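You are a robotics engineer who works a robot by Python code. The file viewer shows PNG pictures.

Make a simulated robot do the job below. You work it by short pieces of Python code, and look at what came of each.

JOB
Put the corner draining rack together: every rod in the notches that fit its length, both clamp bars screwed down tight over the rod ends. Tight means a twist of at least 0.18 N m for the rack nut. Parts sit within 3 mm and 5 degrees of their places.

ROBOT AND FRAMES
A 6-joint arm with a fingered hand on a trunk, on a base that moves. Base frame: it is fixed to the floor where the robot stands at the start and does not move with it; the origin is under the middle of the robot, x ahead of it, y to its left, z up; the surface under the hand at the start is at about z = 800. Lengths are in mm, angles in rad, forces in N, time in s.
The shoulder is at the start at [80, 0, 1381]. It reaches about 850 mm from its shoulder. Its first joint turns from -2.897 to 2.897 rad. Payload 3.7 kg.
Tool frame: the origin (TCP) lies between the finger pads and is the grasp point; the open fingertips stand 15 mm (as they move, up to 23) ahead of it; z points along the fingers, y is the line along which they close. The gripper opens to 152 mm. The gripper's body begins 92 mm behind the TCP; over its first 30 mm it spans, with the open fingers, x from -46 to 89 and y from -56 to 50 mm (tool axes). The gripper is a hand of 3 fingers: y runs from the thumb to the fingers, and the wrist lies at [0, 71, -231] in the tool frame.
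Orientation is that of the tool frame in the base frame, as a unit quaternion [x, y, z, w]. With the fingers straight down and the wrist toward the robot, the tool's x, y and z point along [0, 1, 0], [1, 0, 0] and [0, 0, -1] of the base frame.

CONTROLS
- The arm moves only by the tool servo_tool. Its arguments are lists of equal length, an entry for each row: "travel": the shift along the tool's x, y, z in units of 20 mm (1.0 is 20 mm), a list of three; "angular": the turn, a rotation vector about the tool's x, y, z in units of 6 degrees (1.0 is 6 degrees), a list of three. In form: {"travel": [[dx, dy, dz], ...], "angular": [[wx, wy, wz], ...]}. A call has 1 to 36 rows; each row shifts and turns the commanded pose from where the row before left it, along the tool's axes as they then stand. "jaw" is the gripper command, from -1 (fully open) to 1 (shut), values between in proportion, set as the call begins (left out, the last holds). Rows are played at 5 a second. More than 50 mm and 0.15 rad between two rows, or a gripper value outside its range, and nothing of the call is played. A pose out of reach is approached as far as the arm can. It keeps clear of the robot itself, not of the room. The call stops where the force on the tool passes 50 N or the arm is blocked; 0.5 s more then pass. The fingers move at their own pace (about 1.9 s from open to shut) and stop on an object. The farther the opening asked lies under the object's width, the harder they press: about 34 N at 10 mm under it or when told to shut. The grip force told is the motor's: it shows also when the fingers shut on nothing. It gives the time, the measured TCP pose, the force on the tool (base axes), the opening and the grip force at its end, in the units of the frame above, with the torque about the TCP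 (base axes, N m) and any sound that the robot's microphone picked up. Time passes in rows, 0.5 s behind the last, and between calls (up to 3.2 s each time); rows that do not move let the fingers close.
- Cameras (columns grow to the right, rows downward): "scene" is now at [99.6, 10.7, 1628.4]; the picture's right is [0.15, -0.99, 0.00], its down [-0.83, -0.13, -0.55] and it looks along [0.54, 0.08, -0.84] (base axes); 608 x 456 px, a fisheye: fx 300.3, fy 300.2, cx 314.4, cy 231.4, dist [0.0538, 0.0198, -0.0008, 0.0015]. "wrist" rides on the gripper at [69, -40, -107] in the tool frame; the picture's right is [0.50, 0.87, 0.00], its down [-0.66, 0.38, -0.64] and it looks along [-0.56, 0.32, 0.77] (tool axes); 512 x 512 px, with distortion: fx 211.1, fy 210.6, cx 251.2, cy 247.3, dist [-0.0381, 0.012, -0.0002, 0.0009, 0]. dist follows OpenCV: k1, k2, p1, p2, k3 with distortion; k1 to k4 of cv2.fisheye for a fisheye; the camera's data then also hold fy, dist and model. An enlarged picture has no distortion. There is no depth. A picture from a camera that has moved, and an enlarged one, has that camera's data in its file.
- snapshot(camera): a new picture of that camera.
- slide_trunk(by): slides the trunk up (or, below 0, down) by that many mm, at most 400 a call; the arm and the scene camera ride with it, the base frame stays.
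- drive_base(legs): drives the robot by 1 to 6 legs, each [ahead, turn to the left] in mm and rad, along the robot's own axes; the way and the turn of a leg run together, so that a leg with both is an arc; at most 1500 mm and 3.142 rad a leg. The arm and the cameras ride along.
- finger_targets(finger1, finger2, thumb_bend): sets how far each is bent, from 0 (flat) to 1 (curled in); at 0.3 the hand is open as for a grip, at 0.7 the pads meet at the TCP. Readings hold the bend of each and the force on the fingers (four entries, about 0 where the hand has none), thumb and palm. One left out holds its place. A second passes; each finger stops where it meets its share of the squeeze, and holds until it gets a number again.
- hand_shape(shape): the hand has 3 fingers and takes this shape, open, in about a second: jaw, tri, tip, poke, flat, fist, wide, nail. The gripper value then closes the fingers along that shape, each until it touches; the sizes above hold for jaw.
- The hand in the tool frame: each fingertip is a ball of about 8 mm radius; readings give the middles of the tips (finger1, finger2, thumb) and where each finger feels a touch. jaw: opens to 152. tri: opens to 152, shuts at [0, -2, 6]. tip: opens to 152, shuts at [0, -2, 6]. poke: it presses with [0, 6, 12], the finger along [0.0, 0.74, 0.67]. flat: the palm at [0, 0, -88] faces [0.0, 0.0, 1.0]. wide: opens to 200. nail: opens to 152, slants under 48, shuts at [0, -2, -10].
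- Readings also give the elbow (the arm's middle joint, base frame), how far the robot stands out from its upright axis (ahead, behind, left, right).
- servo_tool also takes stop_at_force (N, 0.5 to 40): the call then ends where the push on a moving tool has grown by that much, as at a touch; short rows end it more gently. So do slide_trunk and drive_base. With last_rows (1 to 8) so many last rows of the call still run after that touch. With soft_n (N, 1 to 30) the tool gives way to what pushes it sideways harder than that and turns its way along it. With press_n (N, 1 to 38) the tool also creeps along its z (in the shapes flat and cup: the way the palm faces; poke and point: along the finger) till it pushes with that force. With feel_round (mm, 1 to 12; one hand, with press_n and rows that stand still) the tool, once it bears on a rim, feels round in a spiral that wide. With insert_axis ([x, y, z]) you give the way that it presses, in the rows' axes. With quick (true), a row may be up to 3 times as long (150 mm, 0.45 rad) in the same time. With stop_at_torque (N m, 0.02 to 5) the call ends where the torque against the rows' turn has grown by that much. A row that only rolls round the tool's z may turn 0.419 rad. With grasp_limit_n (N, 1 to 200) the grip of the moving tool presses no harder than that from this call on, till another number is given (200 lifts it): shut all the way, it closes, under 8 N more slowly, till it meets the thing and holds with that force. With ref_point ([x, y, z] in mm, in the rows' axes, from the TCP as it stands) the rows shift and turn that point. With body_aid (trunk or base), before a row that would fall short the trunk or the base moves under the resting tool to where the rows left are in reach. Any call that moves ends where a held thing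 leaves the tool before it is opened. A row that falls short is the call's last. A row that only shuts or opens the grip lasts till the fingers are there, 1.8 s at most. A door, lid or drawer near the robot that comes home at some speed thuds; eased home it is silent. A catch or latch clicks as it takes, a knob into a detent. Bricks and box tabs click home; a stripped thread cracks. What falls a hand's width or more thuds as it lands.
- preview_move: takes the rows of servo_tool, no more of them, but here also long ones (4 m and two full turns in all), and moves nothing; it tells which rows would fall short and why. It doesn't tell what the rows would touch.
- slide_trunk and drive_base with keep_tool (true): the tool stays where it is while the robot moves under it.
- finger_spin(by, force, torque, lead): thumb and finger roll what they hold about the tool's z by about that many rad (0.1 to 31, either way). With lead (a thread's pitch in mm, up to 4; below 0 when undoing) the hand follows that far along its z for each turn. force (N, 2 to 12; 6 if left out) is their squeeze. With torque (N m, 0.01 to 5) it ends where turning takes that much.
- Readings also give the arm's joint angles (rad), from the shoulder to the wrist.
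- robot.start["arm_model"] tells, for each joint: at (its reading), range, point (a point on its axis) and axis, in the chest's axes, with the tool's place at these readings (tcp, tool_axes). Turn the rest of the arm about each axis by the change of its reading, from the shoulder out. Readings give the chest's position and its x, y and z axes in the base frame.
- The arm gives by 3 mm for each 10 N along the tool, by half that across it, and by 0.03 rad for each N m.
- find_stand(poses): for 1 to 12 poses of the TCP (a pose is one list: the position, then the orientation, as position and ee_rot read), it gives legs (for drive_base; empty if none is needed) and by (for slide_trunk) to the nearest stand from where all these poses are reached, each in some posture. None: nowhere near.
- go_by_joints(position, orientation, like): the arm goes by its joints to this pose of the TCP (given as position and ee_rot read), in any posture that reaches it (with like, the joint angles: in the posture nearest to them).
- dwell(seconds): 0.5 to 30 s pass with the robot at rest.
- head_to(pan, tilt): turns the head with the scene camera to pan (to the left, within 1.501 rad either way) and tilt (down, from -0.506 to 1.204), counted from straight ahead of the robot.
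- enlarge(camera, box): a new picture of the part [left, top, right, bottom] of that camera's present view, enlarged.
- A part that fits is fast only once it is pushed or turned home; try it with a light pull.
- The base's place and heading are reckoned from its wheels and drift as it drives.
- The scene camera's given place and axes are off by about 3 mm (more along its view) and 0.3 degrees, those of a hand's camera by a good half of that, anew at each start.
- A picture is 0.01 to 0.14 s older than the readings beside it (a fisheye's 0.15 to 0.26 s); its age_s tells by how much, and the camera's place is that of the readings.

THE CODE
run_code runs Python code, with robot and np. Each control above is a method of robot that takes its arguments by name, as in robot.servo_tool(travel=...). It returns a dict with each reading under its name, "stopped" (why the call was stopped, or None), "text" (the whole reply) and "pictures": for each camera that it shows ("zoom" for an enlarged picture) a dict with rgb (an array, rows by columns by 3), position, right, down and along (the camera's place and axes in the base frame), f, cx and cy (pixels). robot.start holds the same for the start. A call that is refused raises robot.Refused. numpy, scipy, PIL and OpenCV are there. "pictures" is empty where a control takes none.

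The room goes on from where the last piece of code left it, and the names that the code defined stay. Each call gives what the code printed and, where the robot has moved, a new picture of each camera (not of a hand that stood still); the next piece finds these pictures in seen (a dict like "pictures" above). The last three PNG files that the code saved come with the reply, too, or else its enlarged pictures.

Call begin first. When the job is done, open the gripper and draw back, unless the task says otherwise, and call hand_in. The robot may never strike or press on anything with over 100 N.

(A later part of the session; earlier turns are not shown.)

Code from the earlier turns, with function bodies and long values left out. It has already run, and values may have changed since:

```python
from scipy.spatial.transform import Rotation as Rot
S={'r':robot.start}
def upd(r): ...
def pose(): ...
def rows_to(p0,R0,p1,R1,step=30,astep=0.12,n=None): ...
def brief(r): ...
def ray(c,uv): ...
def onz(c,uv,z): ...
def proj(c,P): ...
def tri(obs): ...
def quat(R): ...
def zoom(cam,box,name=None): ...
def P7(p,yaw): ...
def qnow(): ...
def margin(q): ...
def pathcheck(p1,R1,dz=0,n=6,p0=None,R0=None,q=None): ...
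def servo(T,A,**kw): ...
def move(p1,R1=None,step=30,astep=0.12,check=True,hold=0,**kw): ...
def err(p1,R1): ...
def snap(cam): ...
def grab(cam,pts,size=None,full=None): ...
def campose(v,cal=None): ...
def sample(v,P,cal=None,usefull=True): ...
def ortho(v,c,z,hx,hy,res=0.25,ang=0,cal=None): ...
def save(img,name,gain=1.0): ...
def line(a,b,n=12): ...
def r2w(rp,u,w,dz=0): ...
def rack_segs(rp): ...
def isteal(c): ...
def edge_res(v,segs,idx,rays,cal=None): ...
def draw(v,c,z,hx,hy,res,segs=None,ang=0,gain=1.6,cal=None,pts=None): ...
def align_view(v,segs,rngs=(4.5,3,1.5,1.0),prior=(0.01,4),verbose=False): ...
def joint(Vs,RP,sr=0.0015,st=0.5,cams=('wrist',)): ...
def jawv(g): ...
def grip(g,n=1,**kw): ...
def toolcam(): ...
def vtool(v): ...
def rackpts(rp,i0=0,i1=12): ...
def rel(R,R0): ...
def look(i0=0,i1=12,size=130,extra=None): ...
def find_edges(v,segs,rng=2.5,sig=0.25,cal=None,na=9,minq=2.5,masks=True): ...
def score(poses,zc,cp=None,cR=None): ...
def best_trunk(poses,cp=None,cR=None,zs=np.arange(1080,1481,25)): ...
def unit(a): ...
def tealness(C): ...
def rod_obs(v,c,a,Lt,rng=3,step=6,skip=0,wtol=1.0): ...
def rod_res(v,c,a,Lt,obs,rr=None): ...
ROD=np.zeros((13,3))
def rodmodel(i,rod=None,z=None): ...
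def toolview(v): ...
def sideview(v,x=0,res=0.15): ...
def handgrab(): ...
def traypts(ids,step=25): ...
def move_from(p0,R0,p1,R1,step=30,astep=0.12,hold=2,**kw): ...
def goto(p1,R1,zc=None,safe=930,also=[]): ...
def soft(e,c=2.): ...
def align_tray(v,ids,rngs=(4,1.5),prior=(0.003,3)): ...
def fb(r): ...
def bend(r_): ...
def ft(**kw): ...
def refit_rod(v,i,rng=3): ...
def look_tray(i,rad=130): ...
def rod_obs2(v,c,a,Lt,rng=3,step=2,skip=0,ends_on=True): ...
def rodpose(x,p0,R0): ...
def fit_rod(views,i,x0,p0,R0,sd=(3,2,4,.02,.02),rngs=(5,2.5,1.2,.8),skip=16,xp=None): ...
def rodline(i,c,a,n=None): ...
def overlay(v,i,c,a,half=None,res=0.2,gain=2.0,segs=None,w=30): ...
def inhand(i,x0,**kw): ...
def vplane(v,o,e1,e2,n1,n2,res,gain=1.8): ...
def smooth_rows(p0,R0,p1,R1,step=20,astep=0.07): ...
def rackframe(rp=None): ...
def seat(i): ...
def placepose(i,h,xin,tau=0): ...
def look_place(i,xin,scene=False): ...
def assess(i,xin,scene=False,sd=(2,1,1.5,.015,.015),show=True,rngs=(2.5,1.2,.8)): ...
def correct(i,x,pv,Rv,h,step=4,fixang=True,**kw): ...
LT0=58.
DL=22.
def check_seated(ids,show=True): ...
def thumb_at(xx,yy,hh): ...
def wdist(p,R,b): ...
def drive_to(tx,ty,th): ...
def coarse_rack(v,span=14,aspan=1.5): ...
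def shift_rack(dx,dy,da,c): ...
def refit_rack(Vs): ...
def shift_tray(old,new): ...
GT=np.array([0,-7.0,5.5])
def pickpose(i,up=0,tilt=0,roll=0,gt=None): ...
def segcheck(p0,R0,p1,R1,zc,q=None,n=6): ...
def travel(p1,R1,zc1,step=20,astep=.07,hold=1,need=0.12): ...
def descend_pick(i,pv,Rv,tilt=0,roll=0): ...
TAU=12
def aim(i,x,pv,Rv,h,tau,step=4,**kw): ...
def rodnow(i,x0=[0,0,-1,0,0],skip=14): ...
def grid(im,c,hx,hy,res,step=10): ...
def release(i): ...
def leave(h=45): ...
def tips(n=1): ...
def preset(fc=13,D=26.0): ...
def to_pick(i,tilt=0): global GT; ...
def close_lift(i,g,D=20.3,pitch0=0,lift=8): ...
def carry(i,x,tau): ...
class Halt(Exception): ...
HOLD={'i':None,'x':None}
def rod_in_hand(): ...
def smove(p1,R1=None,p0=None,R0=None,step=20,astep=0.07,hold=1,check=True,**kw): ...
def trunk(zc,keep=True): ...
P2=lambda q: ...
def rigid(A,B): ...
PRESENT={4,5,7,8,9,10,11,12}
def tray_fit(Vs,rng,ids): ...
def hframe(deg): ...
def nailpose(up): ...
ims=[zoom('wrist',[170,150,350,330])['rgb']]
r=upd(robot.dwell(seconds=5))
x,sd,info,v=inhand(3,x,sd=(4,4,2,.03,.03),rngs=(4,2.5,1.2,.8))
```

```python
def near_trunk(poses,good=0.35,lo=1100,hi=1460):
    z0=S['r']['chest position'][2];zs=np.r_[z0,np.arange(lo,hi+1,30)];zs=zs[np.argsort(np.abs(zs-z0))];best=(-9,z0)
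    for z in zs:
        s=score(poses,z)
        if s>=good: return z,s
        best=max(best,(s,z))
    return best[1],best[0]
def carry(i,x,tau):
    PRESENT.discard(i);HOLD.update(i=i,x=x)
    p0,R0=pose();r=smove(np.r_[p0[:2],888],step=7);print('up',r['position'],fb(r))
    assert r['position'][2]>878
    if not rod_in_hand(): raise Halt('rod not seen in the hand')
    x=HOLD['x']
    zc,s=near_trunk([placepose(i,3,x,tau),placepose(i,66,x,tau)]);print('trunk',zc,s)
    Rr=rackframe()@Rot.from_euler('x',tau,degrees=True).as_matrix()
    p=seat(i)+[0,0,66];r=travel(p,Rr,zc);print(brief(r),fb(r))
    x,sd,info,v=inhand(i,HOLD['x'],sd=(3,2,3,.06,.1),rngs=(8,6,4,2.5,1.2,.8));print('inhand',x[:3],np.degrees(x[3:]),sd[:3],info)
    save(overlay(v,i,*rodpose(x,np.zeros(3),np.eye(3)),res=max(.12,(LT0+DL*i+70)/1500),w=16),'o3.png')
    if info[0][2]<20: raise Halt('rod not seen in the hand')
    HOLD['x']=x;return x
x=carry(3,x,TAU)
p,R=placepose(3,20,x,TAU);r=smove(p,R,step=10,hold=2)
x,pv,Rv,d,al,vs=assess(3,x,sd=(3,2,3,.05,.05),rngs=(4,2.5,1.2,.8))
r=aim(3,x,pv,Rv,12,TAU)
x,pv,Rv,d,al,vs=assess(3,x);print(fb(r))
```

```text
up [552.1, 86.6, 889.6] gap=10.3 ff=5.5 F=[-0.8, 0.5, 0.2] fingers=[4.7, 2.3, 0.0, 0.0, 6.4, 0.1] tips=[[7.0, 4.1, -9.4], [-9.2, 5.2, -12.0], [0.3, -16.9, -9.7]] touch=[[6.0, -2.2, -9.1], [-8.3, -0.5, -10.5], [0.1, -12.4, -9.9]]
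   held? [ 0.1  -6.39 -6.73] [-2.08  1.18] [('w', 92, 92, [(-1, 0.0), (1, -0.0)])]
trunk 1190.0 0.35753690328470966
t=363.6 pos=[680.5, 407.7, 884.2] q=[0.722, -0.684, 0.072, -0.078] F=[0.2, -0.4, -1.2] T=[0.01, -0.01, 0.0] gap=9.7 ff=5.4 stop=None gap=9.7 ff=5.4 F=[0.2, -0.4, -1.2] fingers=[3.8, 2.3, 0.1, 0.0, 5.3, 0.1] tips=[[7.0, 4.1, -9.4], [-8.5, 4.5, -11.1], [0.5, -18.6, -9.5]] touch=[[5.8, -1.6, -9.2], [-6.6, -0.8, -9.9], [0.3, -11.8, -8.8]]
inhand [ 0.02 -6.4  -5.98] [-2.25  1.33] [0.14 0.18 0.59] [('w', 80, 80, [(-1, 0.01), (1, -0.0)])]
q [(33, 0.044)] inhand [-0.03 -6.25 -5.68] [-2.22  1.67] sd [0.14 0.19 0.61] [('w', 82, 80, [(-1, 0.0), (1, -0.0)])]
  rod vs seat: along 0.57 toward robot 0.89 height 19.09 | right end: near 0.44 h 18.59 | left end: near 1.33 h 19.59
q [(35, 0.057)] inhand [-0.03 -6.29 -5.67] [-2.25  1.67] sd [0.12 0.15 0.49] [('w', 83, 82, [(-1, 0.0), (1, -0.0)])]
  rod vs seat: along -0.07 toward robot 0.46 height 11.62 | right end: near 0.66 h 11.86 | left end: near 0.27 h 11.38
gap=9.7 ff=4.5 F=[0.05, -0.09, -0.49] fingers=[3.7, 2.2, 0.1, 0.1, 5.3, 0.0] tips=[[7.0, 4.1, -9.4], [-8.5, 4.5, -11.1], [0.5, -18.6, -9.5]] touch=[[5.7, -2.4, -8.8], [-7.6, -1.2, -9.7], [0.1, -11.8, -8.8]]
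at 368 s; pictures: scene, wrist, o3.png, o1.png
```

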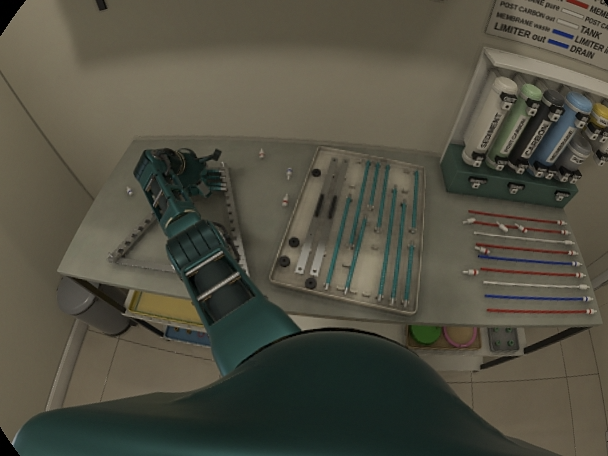

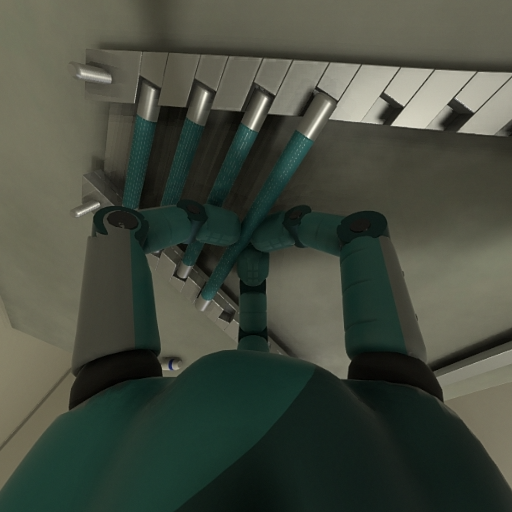

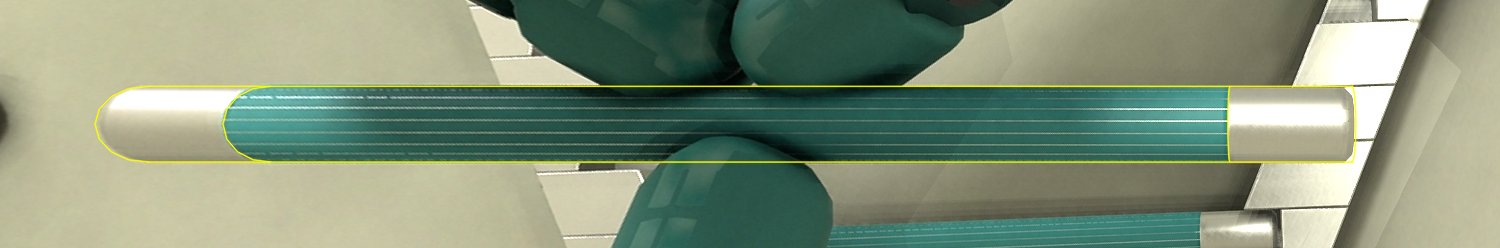

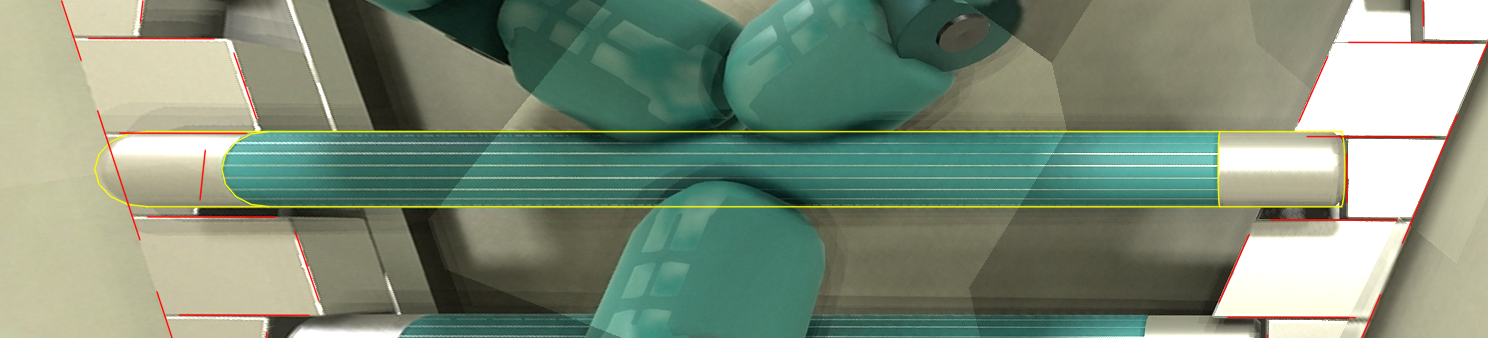

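```python
r=aim(3,x,pv,Rv,4,TAU,step=2,stop_at_force=2);print(fb(r))
x,pv,Rv,d,al,vs=assess(3,x)
hl=(LT0+DL*3+32)/2
if abs(d[0])<1.2 and -d[2]+abs(al[2])*hl<8.3:
    HOLD['i']=None
    r=grip(27,5);print(fb(r));xs,vs=rodnow(3)
    save(zoom('wrist',[170,80,370,280])['rgb'],'o2.png',2)
```

```text
gap=9.7 ff=5.2 F=[-0.3, 0.52, -0.19] fingers=[3.7, 2.3, 0.0, 0.0, 5.1, 0.0] tips=[[7.0, 4.1, -9.4], [-8.5, 4.5, -11.1], [0.5, -18.6, -9.5]] touch=[[5.6, -1.1, -9.4], [-6.8, -0.8, -9.9], [-0.6, -12.0, -9.1]]
q [(36, 0.048)] inhand [-0.05 -6.29 -5.57] [-2.33  1.84] sd [0.12 0.16 0.5 ] [('w', 82, 71, [(-1, 0.0), (1, -0.0)])]
  rod vs seat: along 0.52 toward robot -0.82 height 4.34 | right end: near -0.78 h 4.37 | left end: near -0.85 h 4.32
gap=28.7 ff=0.1 F=[-0.33, -0.2, 0.84] fingers=[0.0, 0.0, 0.0, 0.1, 2.2, 0.1] tips=[[18.5, 11.0, -9.3], [-19.0, 11.1, -9.9], [-0.3, -24.0, -9.1]] touch=[None, None, [-0.8, -30.1, -3.9]]
rod 3 vs seat [ 0.55 -0.89 -0.4 ] [ 0.   -0.37] [('w', 87, 82, [(-1, 0.0), (1, 0.0)])]
at 371 s; pictures: scene, wrist, o1.png, o2.png
```

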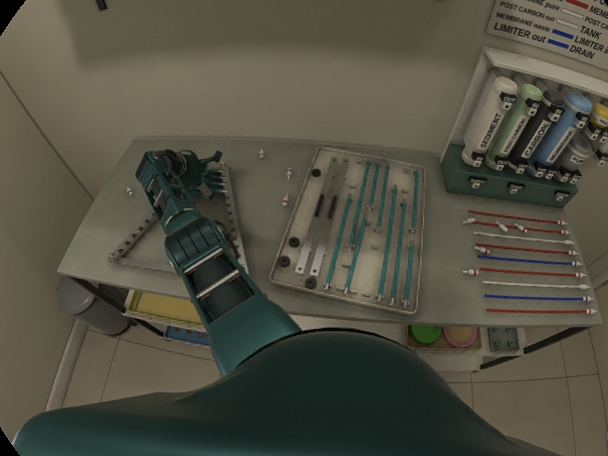

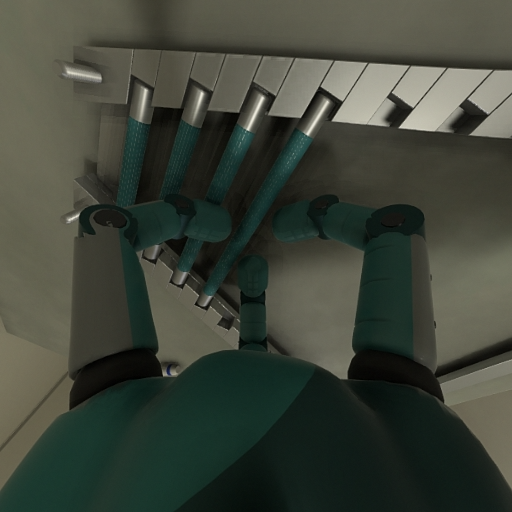

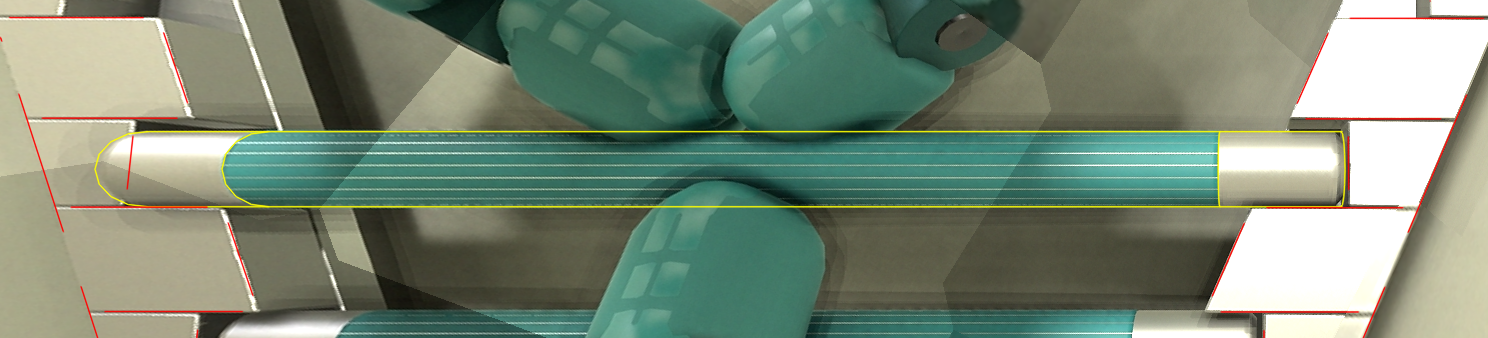

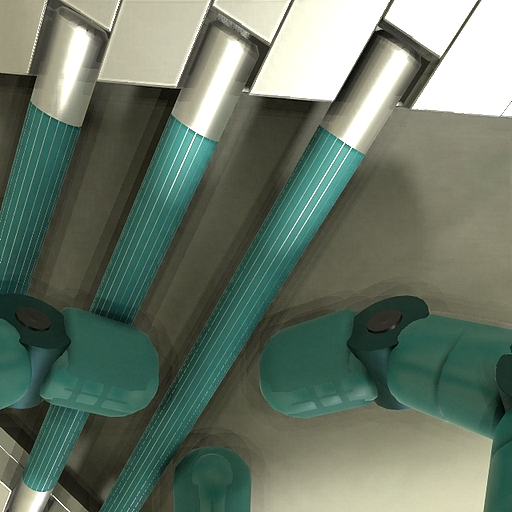

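```python
r=leave(50)
r=upd(robot.hand_shape(shape='jaw'));r=grip(10,2,grasp_limit_n=10)
def preset(fc=12,D=26.3):
    r=ft(finger1=bend(fc),finger2=bend(fc),thumb_bend=bend(D-(fc+1.3)/2-1.3));r=upd(robot.dwell(seconds=1))
    for k in range(3):
        t=tips();Dn=t[:2,1].mean()-t[2,1]
        if abs(Dn-D)<1.0: break
        S['tc']=S.get('tc',D-(fc+1.3)/2-1.3)+(D-Dn)*.8
        r=ft(thumb_bend=bend(S['tc']));r=upd(robot.dwell(seconds=.5))
    S.pop('tc',None);return r
r=preset();print(fb(r))
def to_pick(i,tilt=0,roll=0,nail=False):
    global GT
    zc,s=near_trunk([pickpose(i,0,tilt,roll),pickpose(i,70,tilt,roll)],good=.25,lo=1080);print('trunk',zc,s)
    assert pose()[0][2]>862
    p,R=pickpose(i,70,tilt,roll);r=travel(p,R,zc,step=35,astep=.12)
    if not nail:
        t=tips();yf=t[:2,1].mean();GT=np.array([0,((yf-6.4)+(t[2,1]+7.3))/2,5.5]);print('tips',t.ravel(),'D',yf-t[2,1],'GT',GT)
    p,R=pickpose(i,30,tilt,roll);r=smove(p,R,step=15,hold=2)
    v=look_tray(i);print(v['q'],v['adj'][3:],np.degrees(v['adj'][:3]));print(ROD[i].copy(),refit_rod(v,i),ROD[i]);pv,Rv=vtool(v);p,R=pickpose(i,30,tilt,roll);print('err',pv-p,rel(Rv,R))
    save(overlay(v,i,*rodmodel(i),res=max(.15,(LT0+DL*i+70)/1500),w=40),'o3.png');return v,pv,Rv
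v,pv,Rv=to_pick(4)
```

```text
gap=13.6 ff=0.0 F=[0.1, -0.02, 0.05] fingers=[0.0, 0.1, 0.0, 0.1, 0.1, 0.1] tips=[[12.5, 7.0, 5.3], [-11.6, 6.5, 6.4], [0.0, -18.9, 5.5]] touch=None
trunk 1410.0 0.3101886214940457
tips [ 12.5   7.    5.3 -11.6   6.5   6.4   0.  -18.9   5.5] D 25.65 GT [ 0.   -5.62  5.5 ]
(60, 0.08, [-0.0, 0.0, -0.0]) [ 1.23 -0.71  0.94] [ 0.01 -0.03  0.19]
[ 519.13 -168.12   -0.09] (56, 2) [ 518.98 -168.37   -0.09]
err [0.56 2.2  0.72] [-0.19  0.16  0.41]
at 391 s; pictures: scene, wrist, o3.png
```

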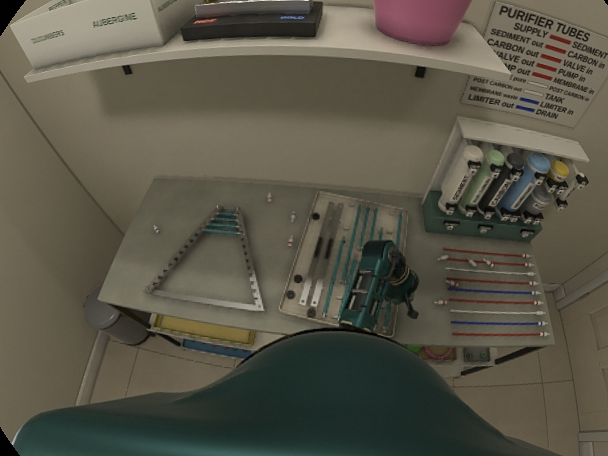

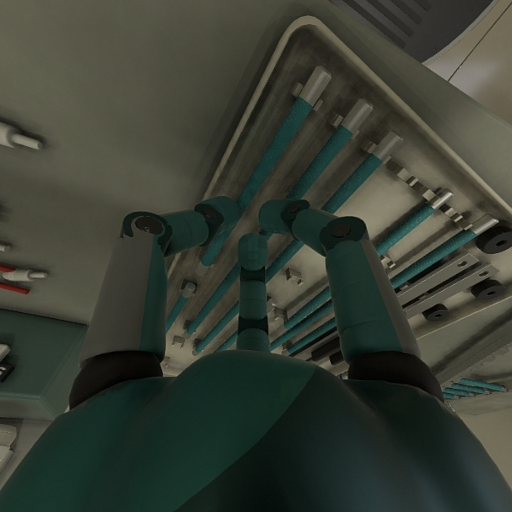

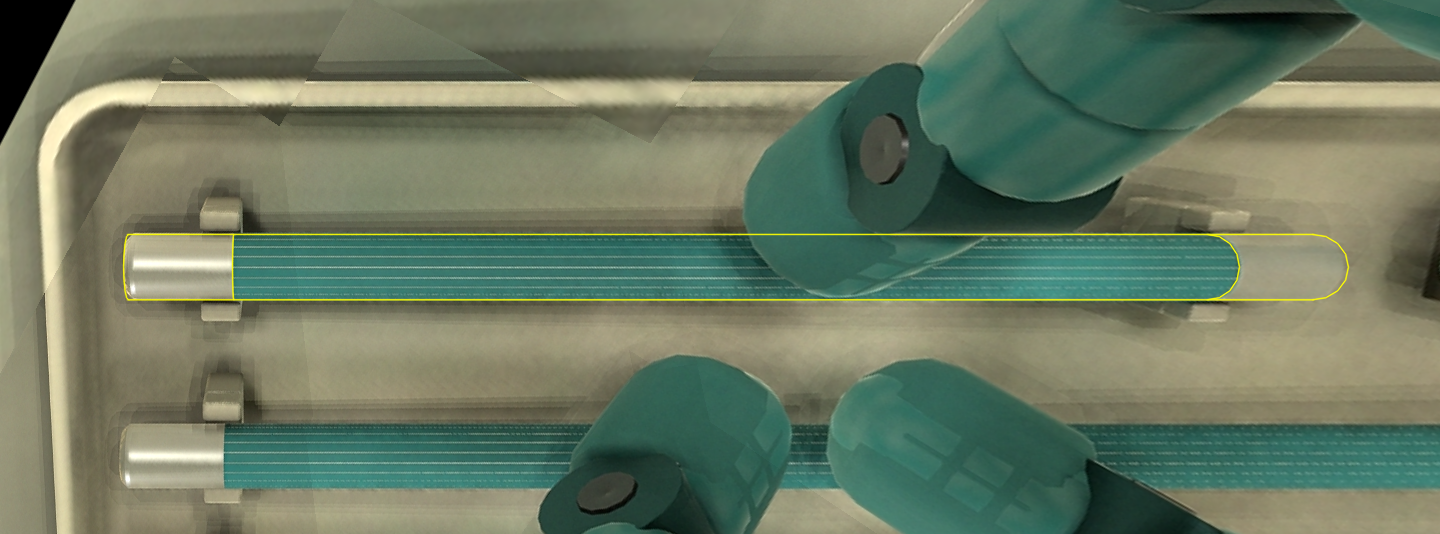

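```python
def move_from(p0,R0,p1,R1,step=30,astep=0.12,hold=2,allow=(),**kw):
    T,A=rows_to(np.array(p0,float),R0,p1,R1,step,astep)
    r=servo(T+[[0,0,0]]*hold,A+[[0,0,0]]*hold,**kw)
    if r['stopped']:
        print('STOP',r['stopped'][:70],r['position'])
        if not ('changed by as much' in r['stopped'] or 'left the tool' in r['stopped']): raise Halt(r['stopped'])
    return r
def close_lift(i,g,D=19.3,pitch0=0,lift=12):
    ims=[]
    if g[2]>5.4: r=servo([[0,0,(g[2]-4.9)/20],[0,0,0]],[[0,0,0]]*2)
    yf=tips()[:2,1].mean();ims.append(zoom('wrist',[170,120,350,300])['rgb'])
    r=ft(thumb_bend=bend(D-yf-1.3));print('closed',fb(r))
    for k in range(4):
        r=upd(robot.dwell(seconds=1.5));print(' wait',fb(r))
        if max(r['finger forces'])<0.7: break
    p0,R0=pose()
    for k in range(4):
        p1,_=pose()
        r=move_from(p1,R0,np.r_[p1[:2],p0[2]+lift],R0,step=2)
        if not r['stopped']: break
    print('lifted',fb(r))
    if max(r['finger forces'])>0.7: r=upd(robot.dwell(seconds=3));print(' wait',fb(r))
    ims.append(zoom('wrist',[170,120,350,300])['rgb'])
    x,sd,info,v=inhand(i,[0,tips()[:2,1].mean()-10,-1,0,pitch0],sd=(3,2,3,.04,.08),rngs=(6,4,2.5,1.2,.8));print('inhand',x[:3],np.degrees(x[3:]),info)
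    save(np.hstack(ims),'o2.png',2);save(overlay(v,i,*rodpose(x,np.zeros(3),np.eye(3)),res=max(.12,(LT0+DL*i+70)/1500),w=16),'o1.png')
    return x
v,pv,Rv,g=descend_pick(4,pv,Rv,0)
if g[2]<7 and abs(g[0])<1.6: x=close_lift(4,g)
```

```text
(54, 0.08, [0.0, -0.0]) err at +13 [-0.05  0.09 -1.35] [ 0.29  0.25 -0.2 ]
gap=13.3 ff=3.8 F=[0.59, 1.44, 2.53] fingers=[0.5, 0.7, 0.0, 0.0, 5.6, 0.0] tips=[[12.1, 7.0, 6.3], [-11.6, 6.5, 6.4], [0.0, -18.9, 5.5]] touch=[[21.7, 18.9, 1.2], [-20.9, 18.9, 0.9], [0.3, -29.3, 0.9]]
(52, 0.14, [0.0]) rod centre in tool [ 0.93 -6.35  6.38]
closed gap=6.5 ff=2.0 F=[-0.25, -1.39, 0.92] fingers=[2.8, 0.7, 0.0, 0.0, 0.9, 0.1] tips=[[12.4, 7.4, 6.1], [-11.6, 6.5, 6.4], [0.0, -10.0, 4.7]] touch=[[22.6, 18.4, -0.9], [-14.5, 2.0, -1.0], [-0.9, -5.0, -0.5]]
 wait gap=7.5 ff=0.8 F=[-0.07, -0.78, -0.08] fingers=[0.6, 0.3, 0.1, 0.0, 0.3, 0.1] tips=[[11.7, 6.3, 5.9], [-12.8, 6.3, 5.9], [0.0, -12.0, 5.2]] touch=[[21.1, 16.5, 0.6], [-20.3, 12.7, 0.2], None]
STOP stopped in row 2: the held thing left the tool; the commanded pose is  [520.1, -163.5, 820.8]
STOP stopped in row 3: the held thing left the tool; the commanded pose is  [521.3, -164.9, 823.5]
lifted gap=8.2 ff=0.2 F=[0.34, -0.11, -0.46] fingers=[0.1, 0.1, 0.0, 0.0, 0.2, 0.0] tips=[[11.6, 7.5, 5.5], [-13.3, 7.4, 6.0], [-0.3, -13.5, 6.4]] touch=None
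inhand [ 0.39 -2.2   0.62] [-2.11  2.99] [('w', 89, 89, [(-1, -0.0), (1, 0.0)])]
at 402 s; pictures: scene, wrist, o2.png, o1.png
```

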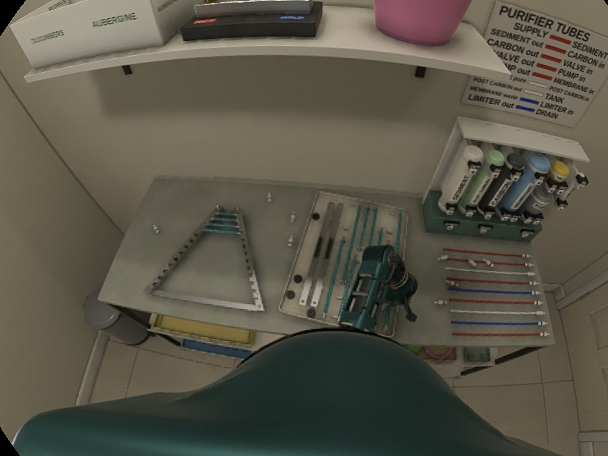

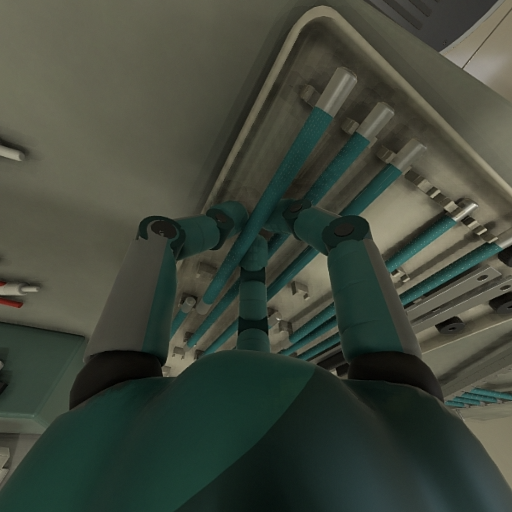

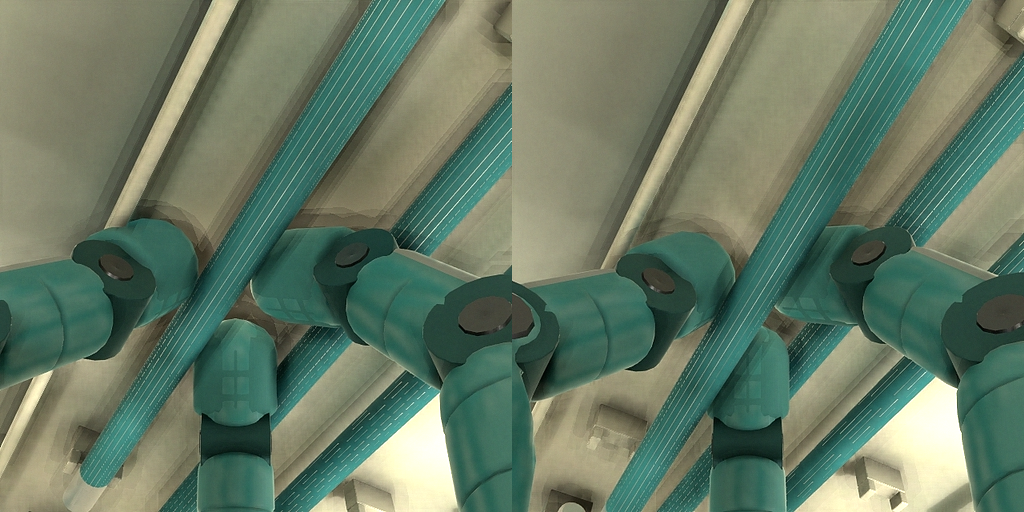

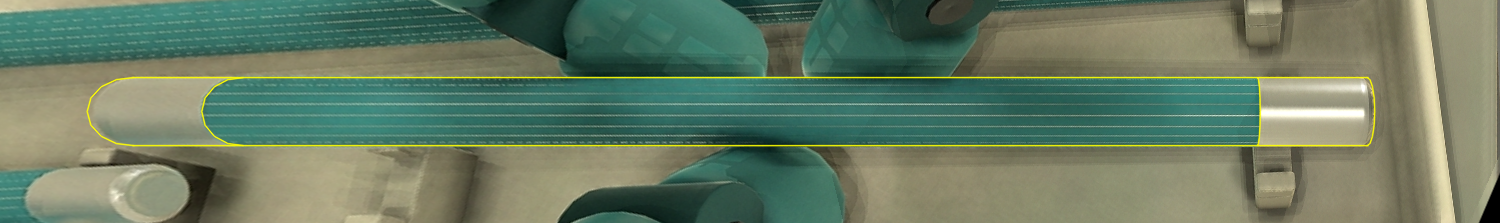

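```python
x=carry(4,x,TAU)
def approach(i,x,tau,scene=False,h1=22,h2=12.5):
    p,R=placepose(i,h1,x,tau);r=smove(p,R,step=9,astep=.03,hold=2)
    x,pv,Rv,d,al,vs=assess(i,x,scene=scene,sd=(3,2,3,.05,.05),rngs=(5,2.5,1.2,.8));HOLD['x']=x
    for k in range(3):
        r=aim(i,x,pv,Rv,h2,tau)
        x,pv,Rv,d,al,vs=assess(i,x,scene=scene,rngs=(4,2.5,1.2,.8));HOLD['x']=x;hl=(LT0+DL*i+32)/2
        if abs(d[0])<0.7 and abs(d[1])+abs(al[1])*hl<2.0 and abs(al[2])*hl<2.0: break
    return x,pv,Rv,d,al,vs
x,pv,Rv,d,al,vs=approach(4,x,TAU)
```

```text
up [520.5, -163.7, 890.0] gap=8.2 ff=0.7 F=[0.5, 0.1, -0.6] fingers=[0.1, 0.1, 0.0, 0.1, 0.2, 0.0] tips=[[11.6, 7.5, 5.5], [-13.3, 7.4, 6.0], [-0.3, -13.5, 6.4]] touch=None
   held? [ 0.27 -2.98 -1.96] [-2.77  0.72] [('w', 83, 72, [(-1, 0.0), (1, -0.0)])]
trunk 1220.0 0.42938331599311674
t=416.0 pos=[654.5, 406.4, 883.8] q=[0.724, -0.682, 0.069, -0.074] F=[0.4, 0.0, -0.8] T=[-0.03, 0.0, -0.01] gap=8.2 ff=0.0 stop=None gap=8.2 ff=0.0 F=[0.4, 0.0, -0.8] fingers=[0.2, 0.1, 0.0, 0.0, 0.2, 0.0] tips=[[11.6, 7.5, 5.5], [-13.3, 7.4, 6.0], [-0.3, -13.5, 6.4]] touch=None
inhand [ 0.2  -2.3   0.57] [-2.17  2.57] [0.09 0.19 0.6 ] [('w', 82, 81, [(-1, 0.01), (1, -0.0)])]
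q [(32, 0.044)] inhand [ 0.28 -2.24  0.67] [-2.12  2.68] sd [0.09 0.19 0.6 ] [('w', 78, 78, [(-1, 0.0), (1, -0.0)])]
  rod vs seat: along -0.63 toward robot -0.26 height 21.82 | right end: near -0.47 h 21.99 | left end: near -0.05 h 21.65
q [(36, 0.049)] inhand [ 0.28 -2.25  0.66] [-2.17  2.69] sd [0.08 0.16 0.5 ] [('w', 84, 84, [(-1, 0.0), (1, -0.0)])]
  rod vs seat: along -0.37 toward robot -0.78 height 12.24 | right end: near -1.28 h 12.30 | left end: near -0.28 h 12.19
at 419 s; pictures: scene, wrist, o3.png, o1.png
```

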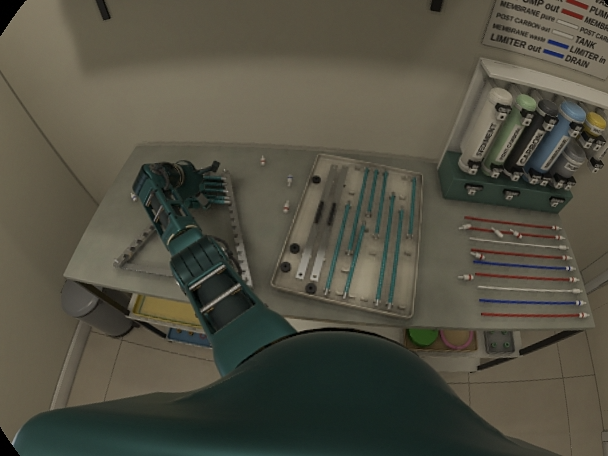

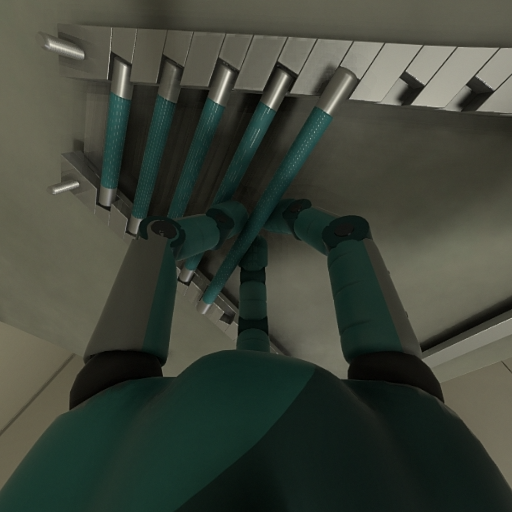

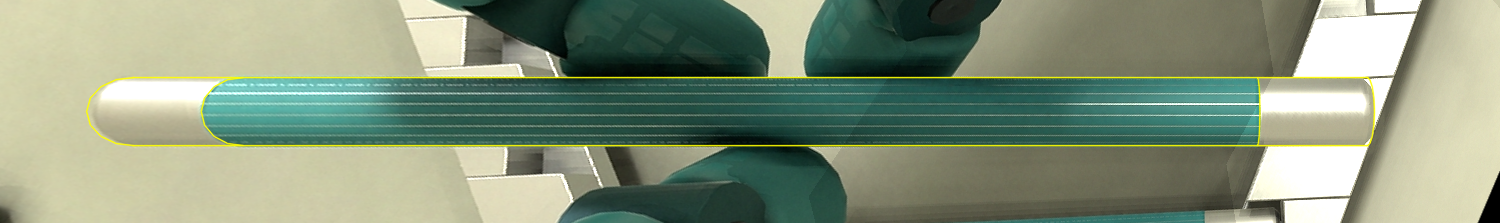

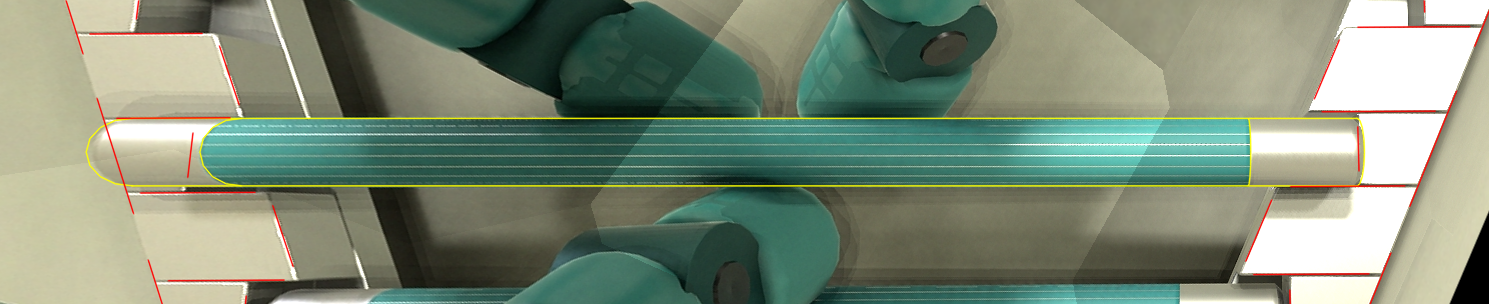

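```python
def insert(i,x,pv,Rv,tau,h=6,scene=False):
    r=aim(i,x,pv,Rv,h,tau,step=2,stop_at_force=2.5);print(fb(r))
    x,pv,Rv,d,al,vs=assess(i,x,scene=scene);hl=(LT0+DL*i+32)/2;HOLD['x']=x
    ok=abs(d[0])<1.25 and -d[2]+abs(al[2])*hl<8.6 and abs(d[1])+abs(al[1])*hl<2.2
    return ok,x,pv,Rv,d,al
def release(i):
    HOLD['i']=None;F=rackframe();box=[170,70,390,290];ims=[zoom('wrist',box)['rgb']]
    r=ft(finger1=bend(25),finger2=bend(25));r=upd(robot.dwell(seconds=.7));print('open',fb(r));ims.append(zoom('wrist',box)['rgb'])
    p0,R0=pose();r=move_from(p0,R0,p0-F[:,1]*3+[0,0,4],R0,step=1.3,hold=2);print('slant',fb(r));ims.append(zoom('wrist',box)['rgb'])
    xs,vs=rodnow(i);save(np.hstack(ims),'o2.png',2);return xs
ok,x,pv,Rv,d,al=insert(4,x,pv,Rv,TAU)
if ok: xs=release(4)
```

```text
gap=8.2 ff=0.1 F=[0.4, 0.07, -0.56] fingers=[0.3, 0.2, 0.1, 0.1, 0.3, 0.0] tips=[[11.6, 7.5, 5.5], [-13.3, 7.4, 6.0], [-0.3, -13.5, 6.4]] touch=None
q [(37, 0.052)] inhand [ 0.28 -2.33  0.47] [-2.24  2.55] sd [0.08 0.16 0.49] [('w', 81, 81, [(-1, 0.0), (1, -0.0)])]
  rod vs seat: along -0.18 toward robot 0.10 height 6.27 | right end: near 0.38 h 6.69 | left end: near -0.19 h 5.86
open gap=18.5 ff=0.7 F=[1.11, 0.17, -0.21] fingers=[0.0, 0.1, 0.0, 0.1, 1.6, 0.0] tips=[[22.6, 12.6, 6.7], [-21.5, 13.0, 6.2], [-0.3, -12.1, 8.0]] touch=[None, None, [-0.1, -6.0, 4.8]]
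slant gap=17.6 ff=1.2 F=[-0.91, 0.04, -0.1] fingers=[0.2, 2.1, 0.0, 0.0, 0.6, 0.1] tips=[[22.6, 12.6, 6.7], [-21.5, 13.0, 6.2], [-0.1, -12.2, 6.3]] touch=[None, [-22.5, 6.4, 5.8], [-0.4, -5.1, 5.8]]
rod 4 vs seat [ 0.02 -0.83 -0.92] [-0.05 -0.48] [('w', 80, 78, [(-1, 0.0), (1, -0.0)])]
at 424 s; pictures: scene, wrist, o1.png, o2.png
```

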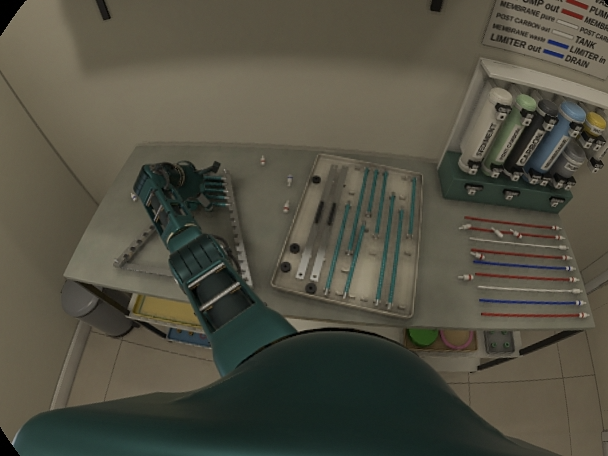

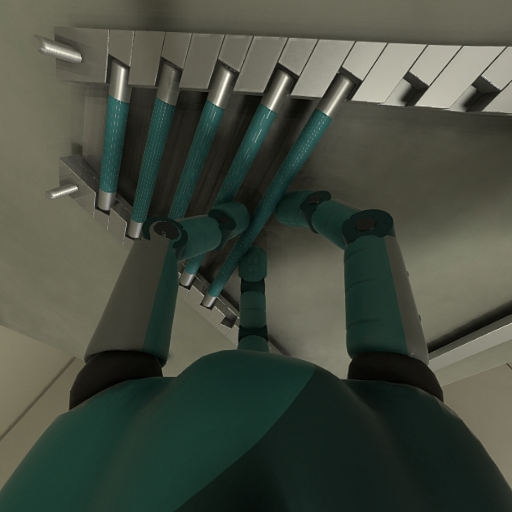

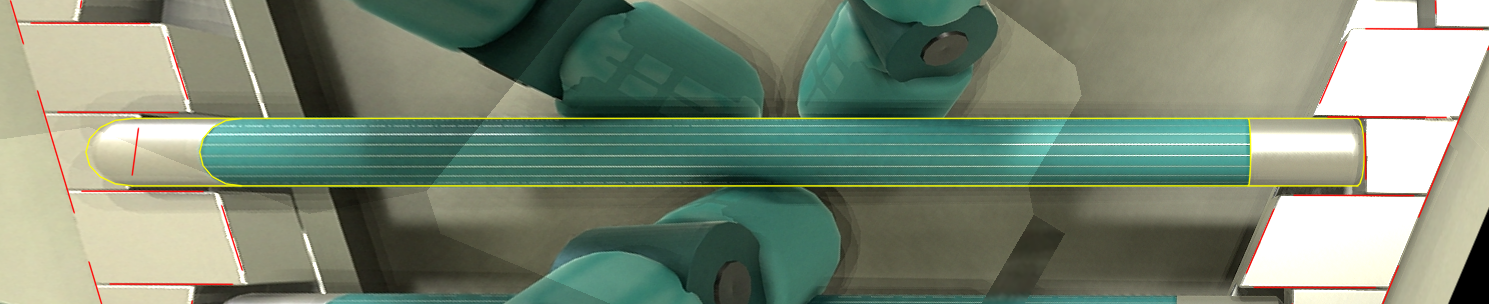

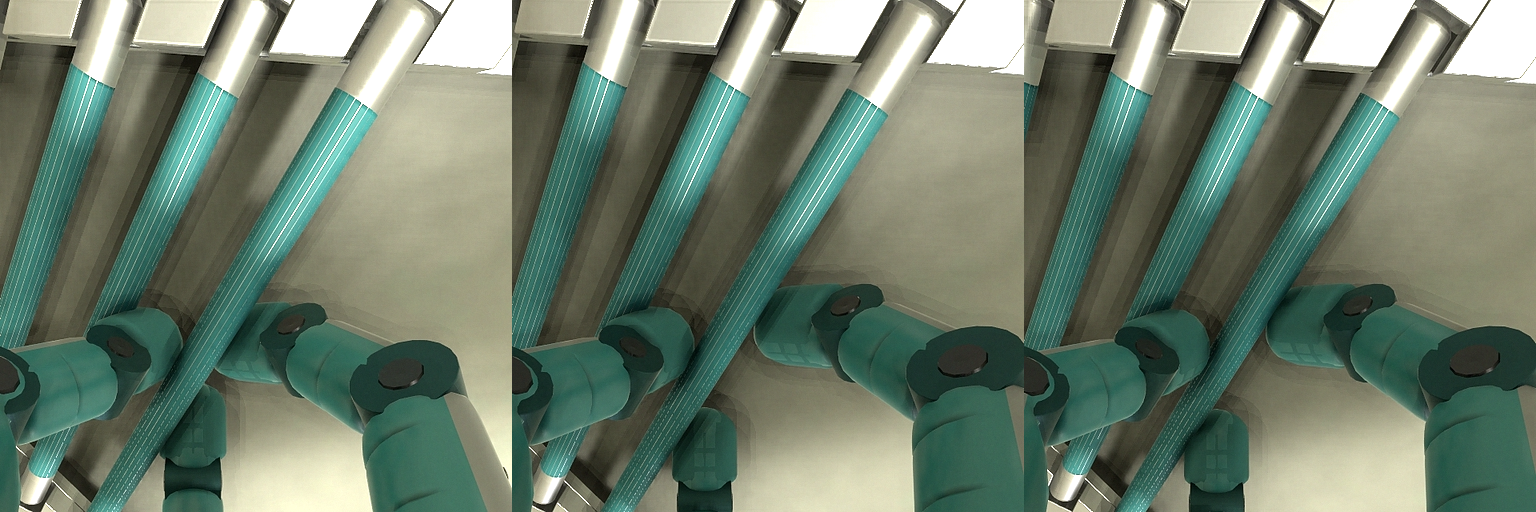

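```python
def free_and_leave():
    t=tips();r=ft(finger1=bend(34),finger2=bend(34),thumb_bend=bend(-t[2,1]+1.0));r=upd(robot.dwell(seconds=.7));print('freed',fb(r))
    return leave(55)
r=free_and_leave()
v=check_seated([3,4])
r=preset();print(fb(r))
for t in (0,4,6,8): print(t,best_trunk([pickpose(5,0,t),pickpose(5,70,t)],zs=np.arange(1080,1201,20)))
```

```text
freed gap=28.2 ff=1.5 F=[-3.74, -0.45, 1.64] fingers=[0.0, 0.0, 0.1, 0.0, 3.4, 0.1] tips=[[29.8, 17.0, 5.7], [-29.2, 16.7, 5.6], [-0.6, -14.6, 8.0]] touch=[None, None, [-5.0, -20.5, 9.8]]
rod 3 offset [ 0.43 -0.78  0.21] [0.06 0.2 ] [('w', 93, 93, [(1, 0.0)])]
rod 4 offset [-1.05  0.16 -0.53] [-0.01 -0.53] [('w', 128, 128, [(-1, 0.01), (1, -0.01)])]
gap=14.6 ff=0.1 F=[0.08, -0.31, 0.23] fingers=[0.1, 0.0, 0.0, 0.0, 0.0, 0.1] tips=[[12.8, 6.9, 5.9], [-12.4, 7.1, 6.5], [0.3, -19.6, 6.4]] touch=None
0 (np.int64(1080), np.float64(-0.055433260968817046))
4 (np.int64(1080), np.float64(-0.003342573389889932))
6 (np.int64(1120), np.float64(0.19923105424897636))
8 (np.int64(1160), np.float64(0.22582369499866917))
at 432 s; pictures: scene, wrist, o1.png
```

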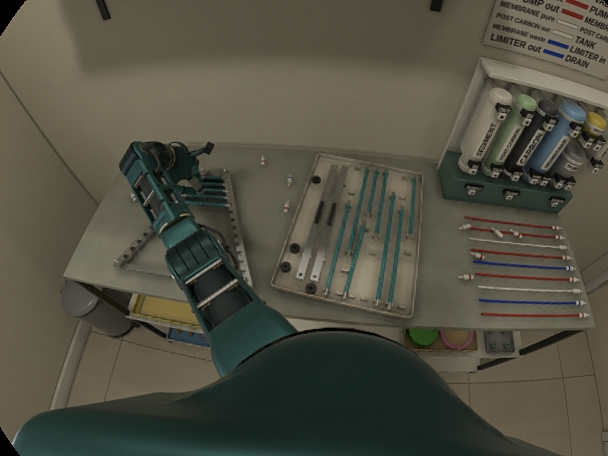

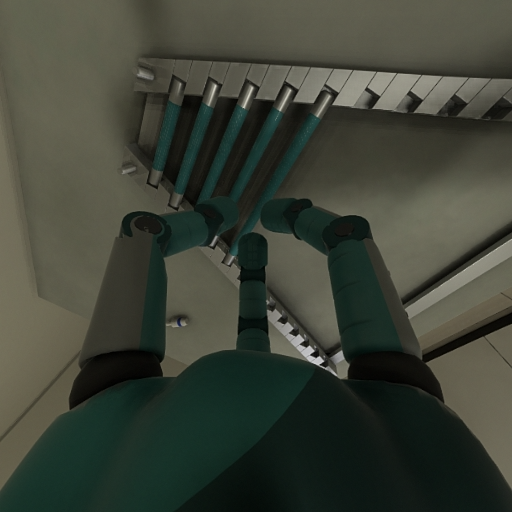

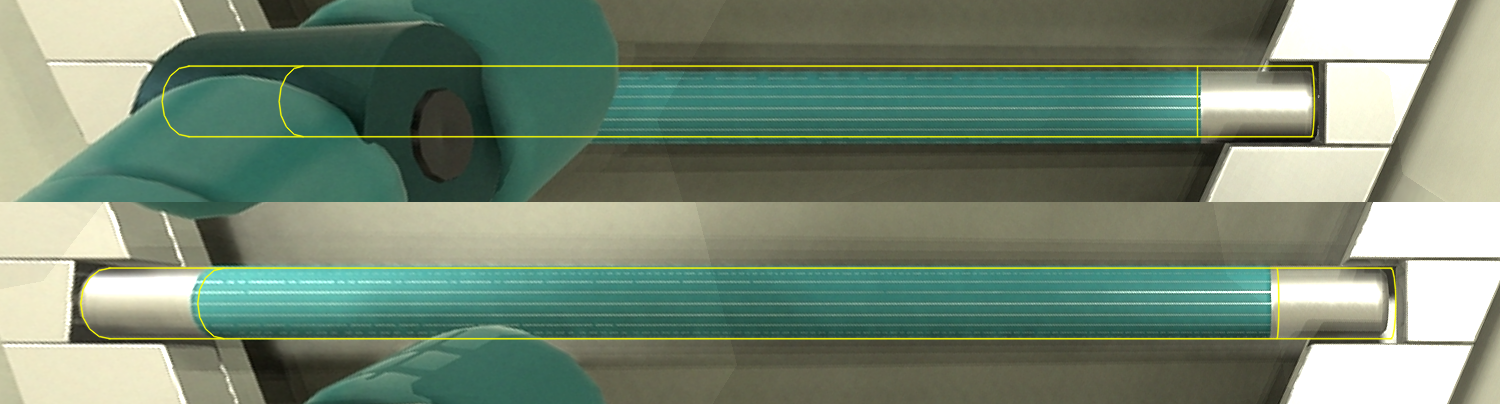

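```python
print('rack view adj',v['adj'][3:],np.degrees(v['adj'][:3]))
def release(i):
    HOLD['i']=None;F=rackframe();box=[170,40,420,290];ims=[zoom('wrist',box)['rgb']]
    r=ft(finger1=bend(36),finger2=bend(36));r=upd(robot.dwell(seconds=.7));print('open',fb(r));ims.append(zoom('wrist',box)['rgb'])
    p0,R0=pose();r=move_from(p0,R0,p0-F[:,1]*3+[0,0,4.5],R0,step=1.3,hold=2);print('slant',fb(r));ims.append(zoom('wrist',box)['rgb'])
    xs,vs=rodnow(i);save(np.hstack(ims),'o2.png',2);return xs
v,pv,Rv=to_pick(5,7)
v,pv,Rv,g=descend_pick(5,pv,Rv,7)
if g[2]<7 and abs(g[0])<1.6: x=close_lift(5,g,pitch0=-.04)
```

```text
rack view adj [-0.16 -0.6  -0.33] [-0.05 -0.01  0.16]
trunk 1140.0 0.20775292701469916
tips [ 12.8   6.9   5.9 -12.4   7.1   6.5   0.3 -19.6   6.4] D 26.6 GT [ 0.   -5.85  5.5 ]
(104, 0.05, [-0.1, -0.1, 0.2]) [-0.05  0.28 -0.49] [ 0.04 -0.02 -0.01]
[785.53 -71.    -0.09] (66, 1) [785.72 -70.99  -0.09]
err [-1.46  0.25  0.91] [ 0.11 -0.07  0.14]
(86, 0.04, [-0.1, -0.1, -0.1, 0.1, 0.2]) err at +13 [-0.15  0.84  0.01] [ 0.08 -0.04  0.22]
gap=13.8 ff=1.8 F=[-0.12, -1.02, 2.34] fingers=[2.8, 0.2, 0.0, 0.0, 0.2, 0.0] tips=[[12.1, 7.2, 7.0], [-12.4, 7.1, 6.5], [0.4, -19.2, 6.1]] touch=[[26.8, 22.2, -2.5], None, None]
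(66, 0.13, [0.0, -0.0]) rod centre in tool [ 0.11 -4.73  6.64]
closed gap=9.1 ff=8.9 F=[0.61, -2.75, 3.78] fingers=[5.1, 5.0, 0.1, 0.1, 7.7, 0.0] tips=[[13.6, 6.6, 5.7], [-14.0, 8.4, 5.5], [0.1, -12.4, 7.0]] touch=[[27.9, 22.2, -2.8], [-12.7, 1.1, 4.6], [-0.4, -8.7, 5.1]]
 wait gap=9.1 ff=9.5 F=[0.44, -3.99, 2.84] fingers=[5.0, 5.0, 0.1, 0.0, 7.8, 0.0] tips=[[13.6, 6.6, 5.7], [-14.0, 8.4, 5.5], [0.1, -12.4, 7.0]] touch=[[28.0, 22.3, -3.3], [-13.6, 0.4, 5.5], [-0.7, -8.8, 4.7]]
 wait gap=9.1 ff=9.1 F=[0.72, -3.86, 3.05] fingers=[5.1, 5.0, 0.0, 0.0, 7.8, 0.1] tips=[[13.6, 6.6, 5.7], [-14.0, 8.4, 5.5], [0.1, -12.4, 7.0]] touch=[[27.5, 22.6, -2.8], [-12.6, 0.3, 4.7], [0.4, -7.6, 5.8]]
 wait gap=9.1 ff=9.0 F=[0.62, -3.85, 2.99] fingers=[5.1, 4.9, 0.0, 0.1, 7.8, 0.0] tips=[[13.6, 6.6, 5.7], [-14.0, 8.4, 5.5], [0.1, -12.4, 7.0]] touch=[[27.4, 22.1, -3.3], [-12.7, 0.6, 5.2], [0.1, -7.4, 5.3]]
 wait gap=9.1 ff=9.0 F=[0.82, -3.82, 3.17] fingers=[5.0, 5.0, 0.0, 0.0, 7.7, 0.1] tips=[[13.6, 6.6, 5.7], [-14.0, 8.4, 5.5], [0.1, -12.4, 7.0]] touch=[[28.0, 21.7, -2.9], [-12.7, 0.8, 4.8], [0.5, -7.5, 4.1]]
lifted gap=14.9 ff=3.5 F=[-0.12, 0.04, -0.37] fingers=[0.8, 2.0, 0.0, 0.0, 2.4, 0.0] tips=[[18.8, 10.7, 8.7], [-12.4, 6.4, 5.6], [0.3, -12.6, 7.0]] touch=[[25.0, 11.2, 2.4], [-11.1, 1.4, 2.3], [-1.6, -7.2, 2.7]]
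 wait gap=17.0 ff=2.6 F=[0.43, -1.59, 0.22] fingers=[2.5, 0.9, 0.0, 0.0, 1.1, 0.0] tips=[[19.9, 12.9, 8.3], [-10.2, 6.3, 4.8], [0.1, -12.2, 5.8]] touch=[[23.9, 19.8, 7.6], [-9.5, 0.4, 2.3], [-1.0, -7.1, 0.7]]
inhand [-0.79 -2.49 -0.6 ] [ 9.9  -3.38] [('w', 85, 77, [(-1, 0.0), (1, -0.0)])]
at 455 s; pictures: scene, wrist, o3.png, o2.png, o1.png
```

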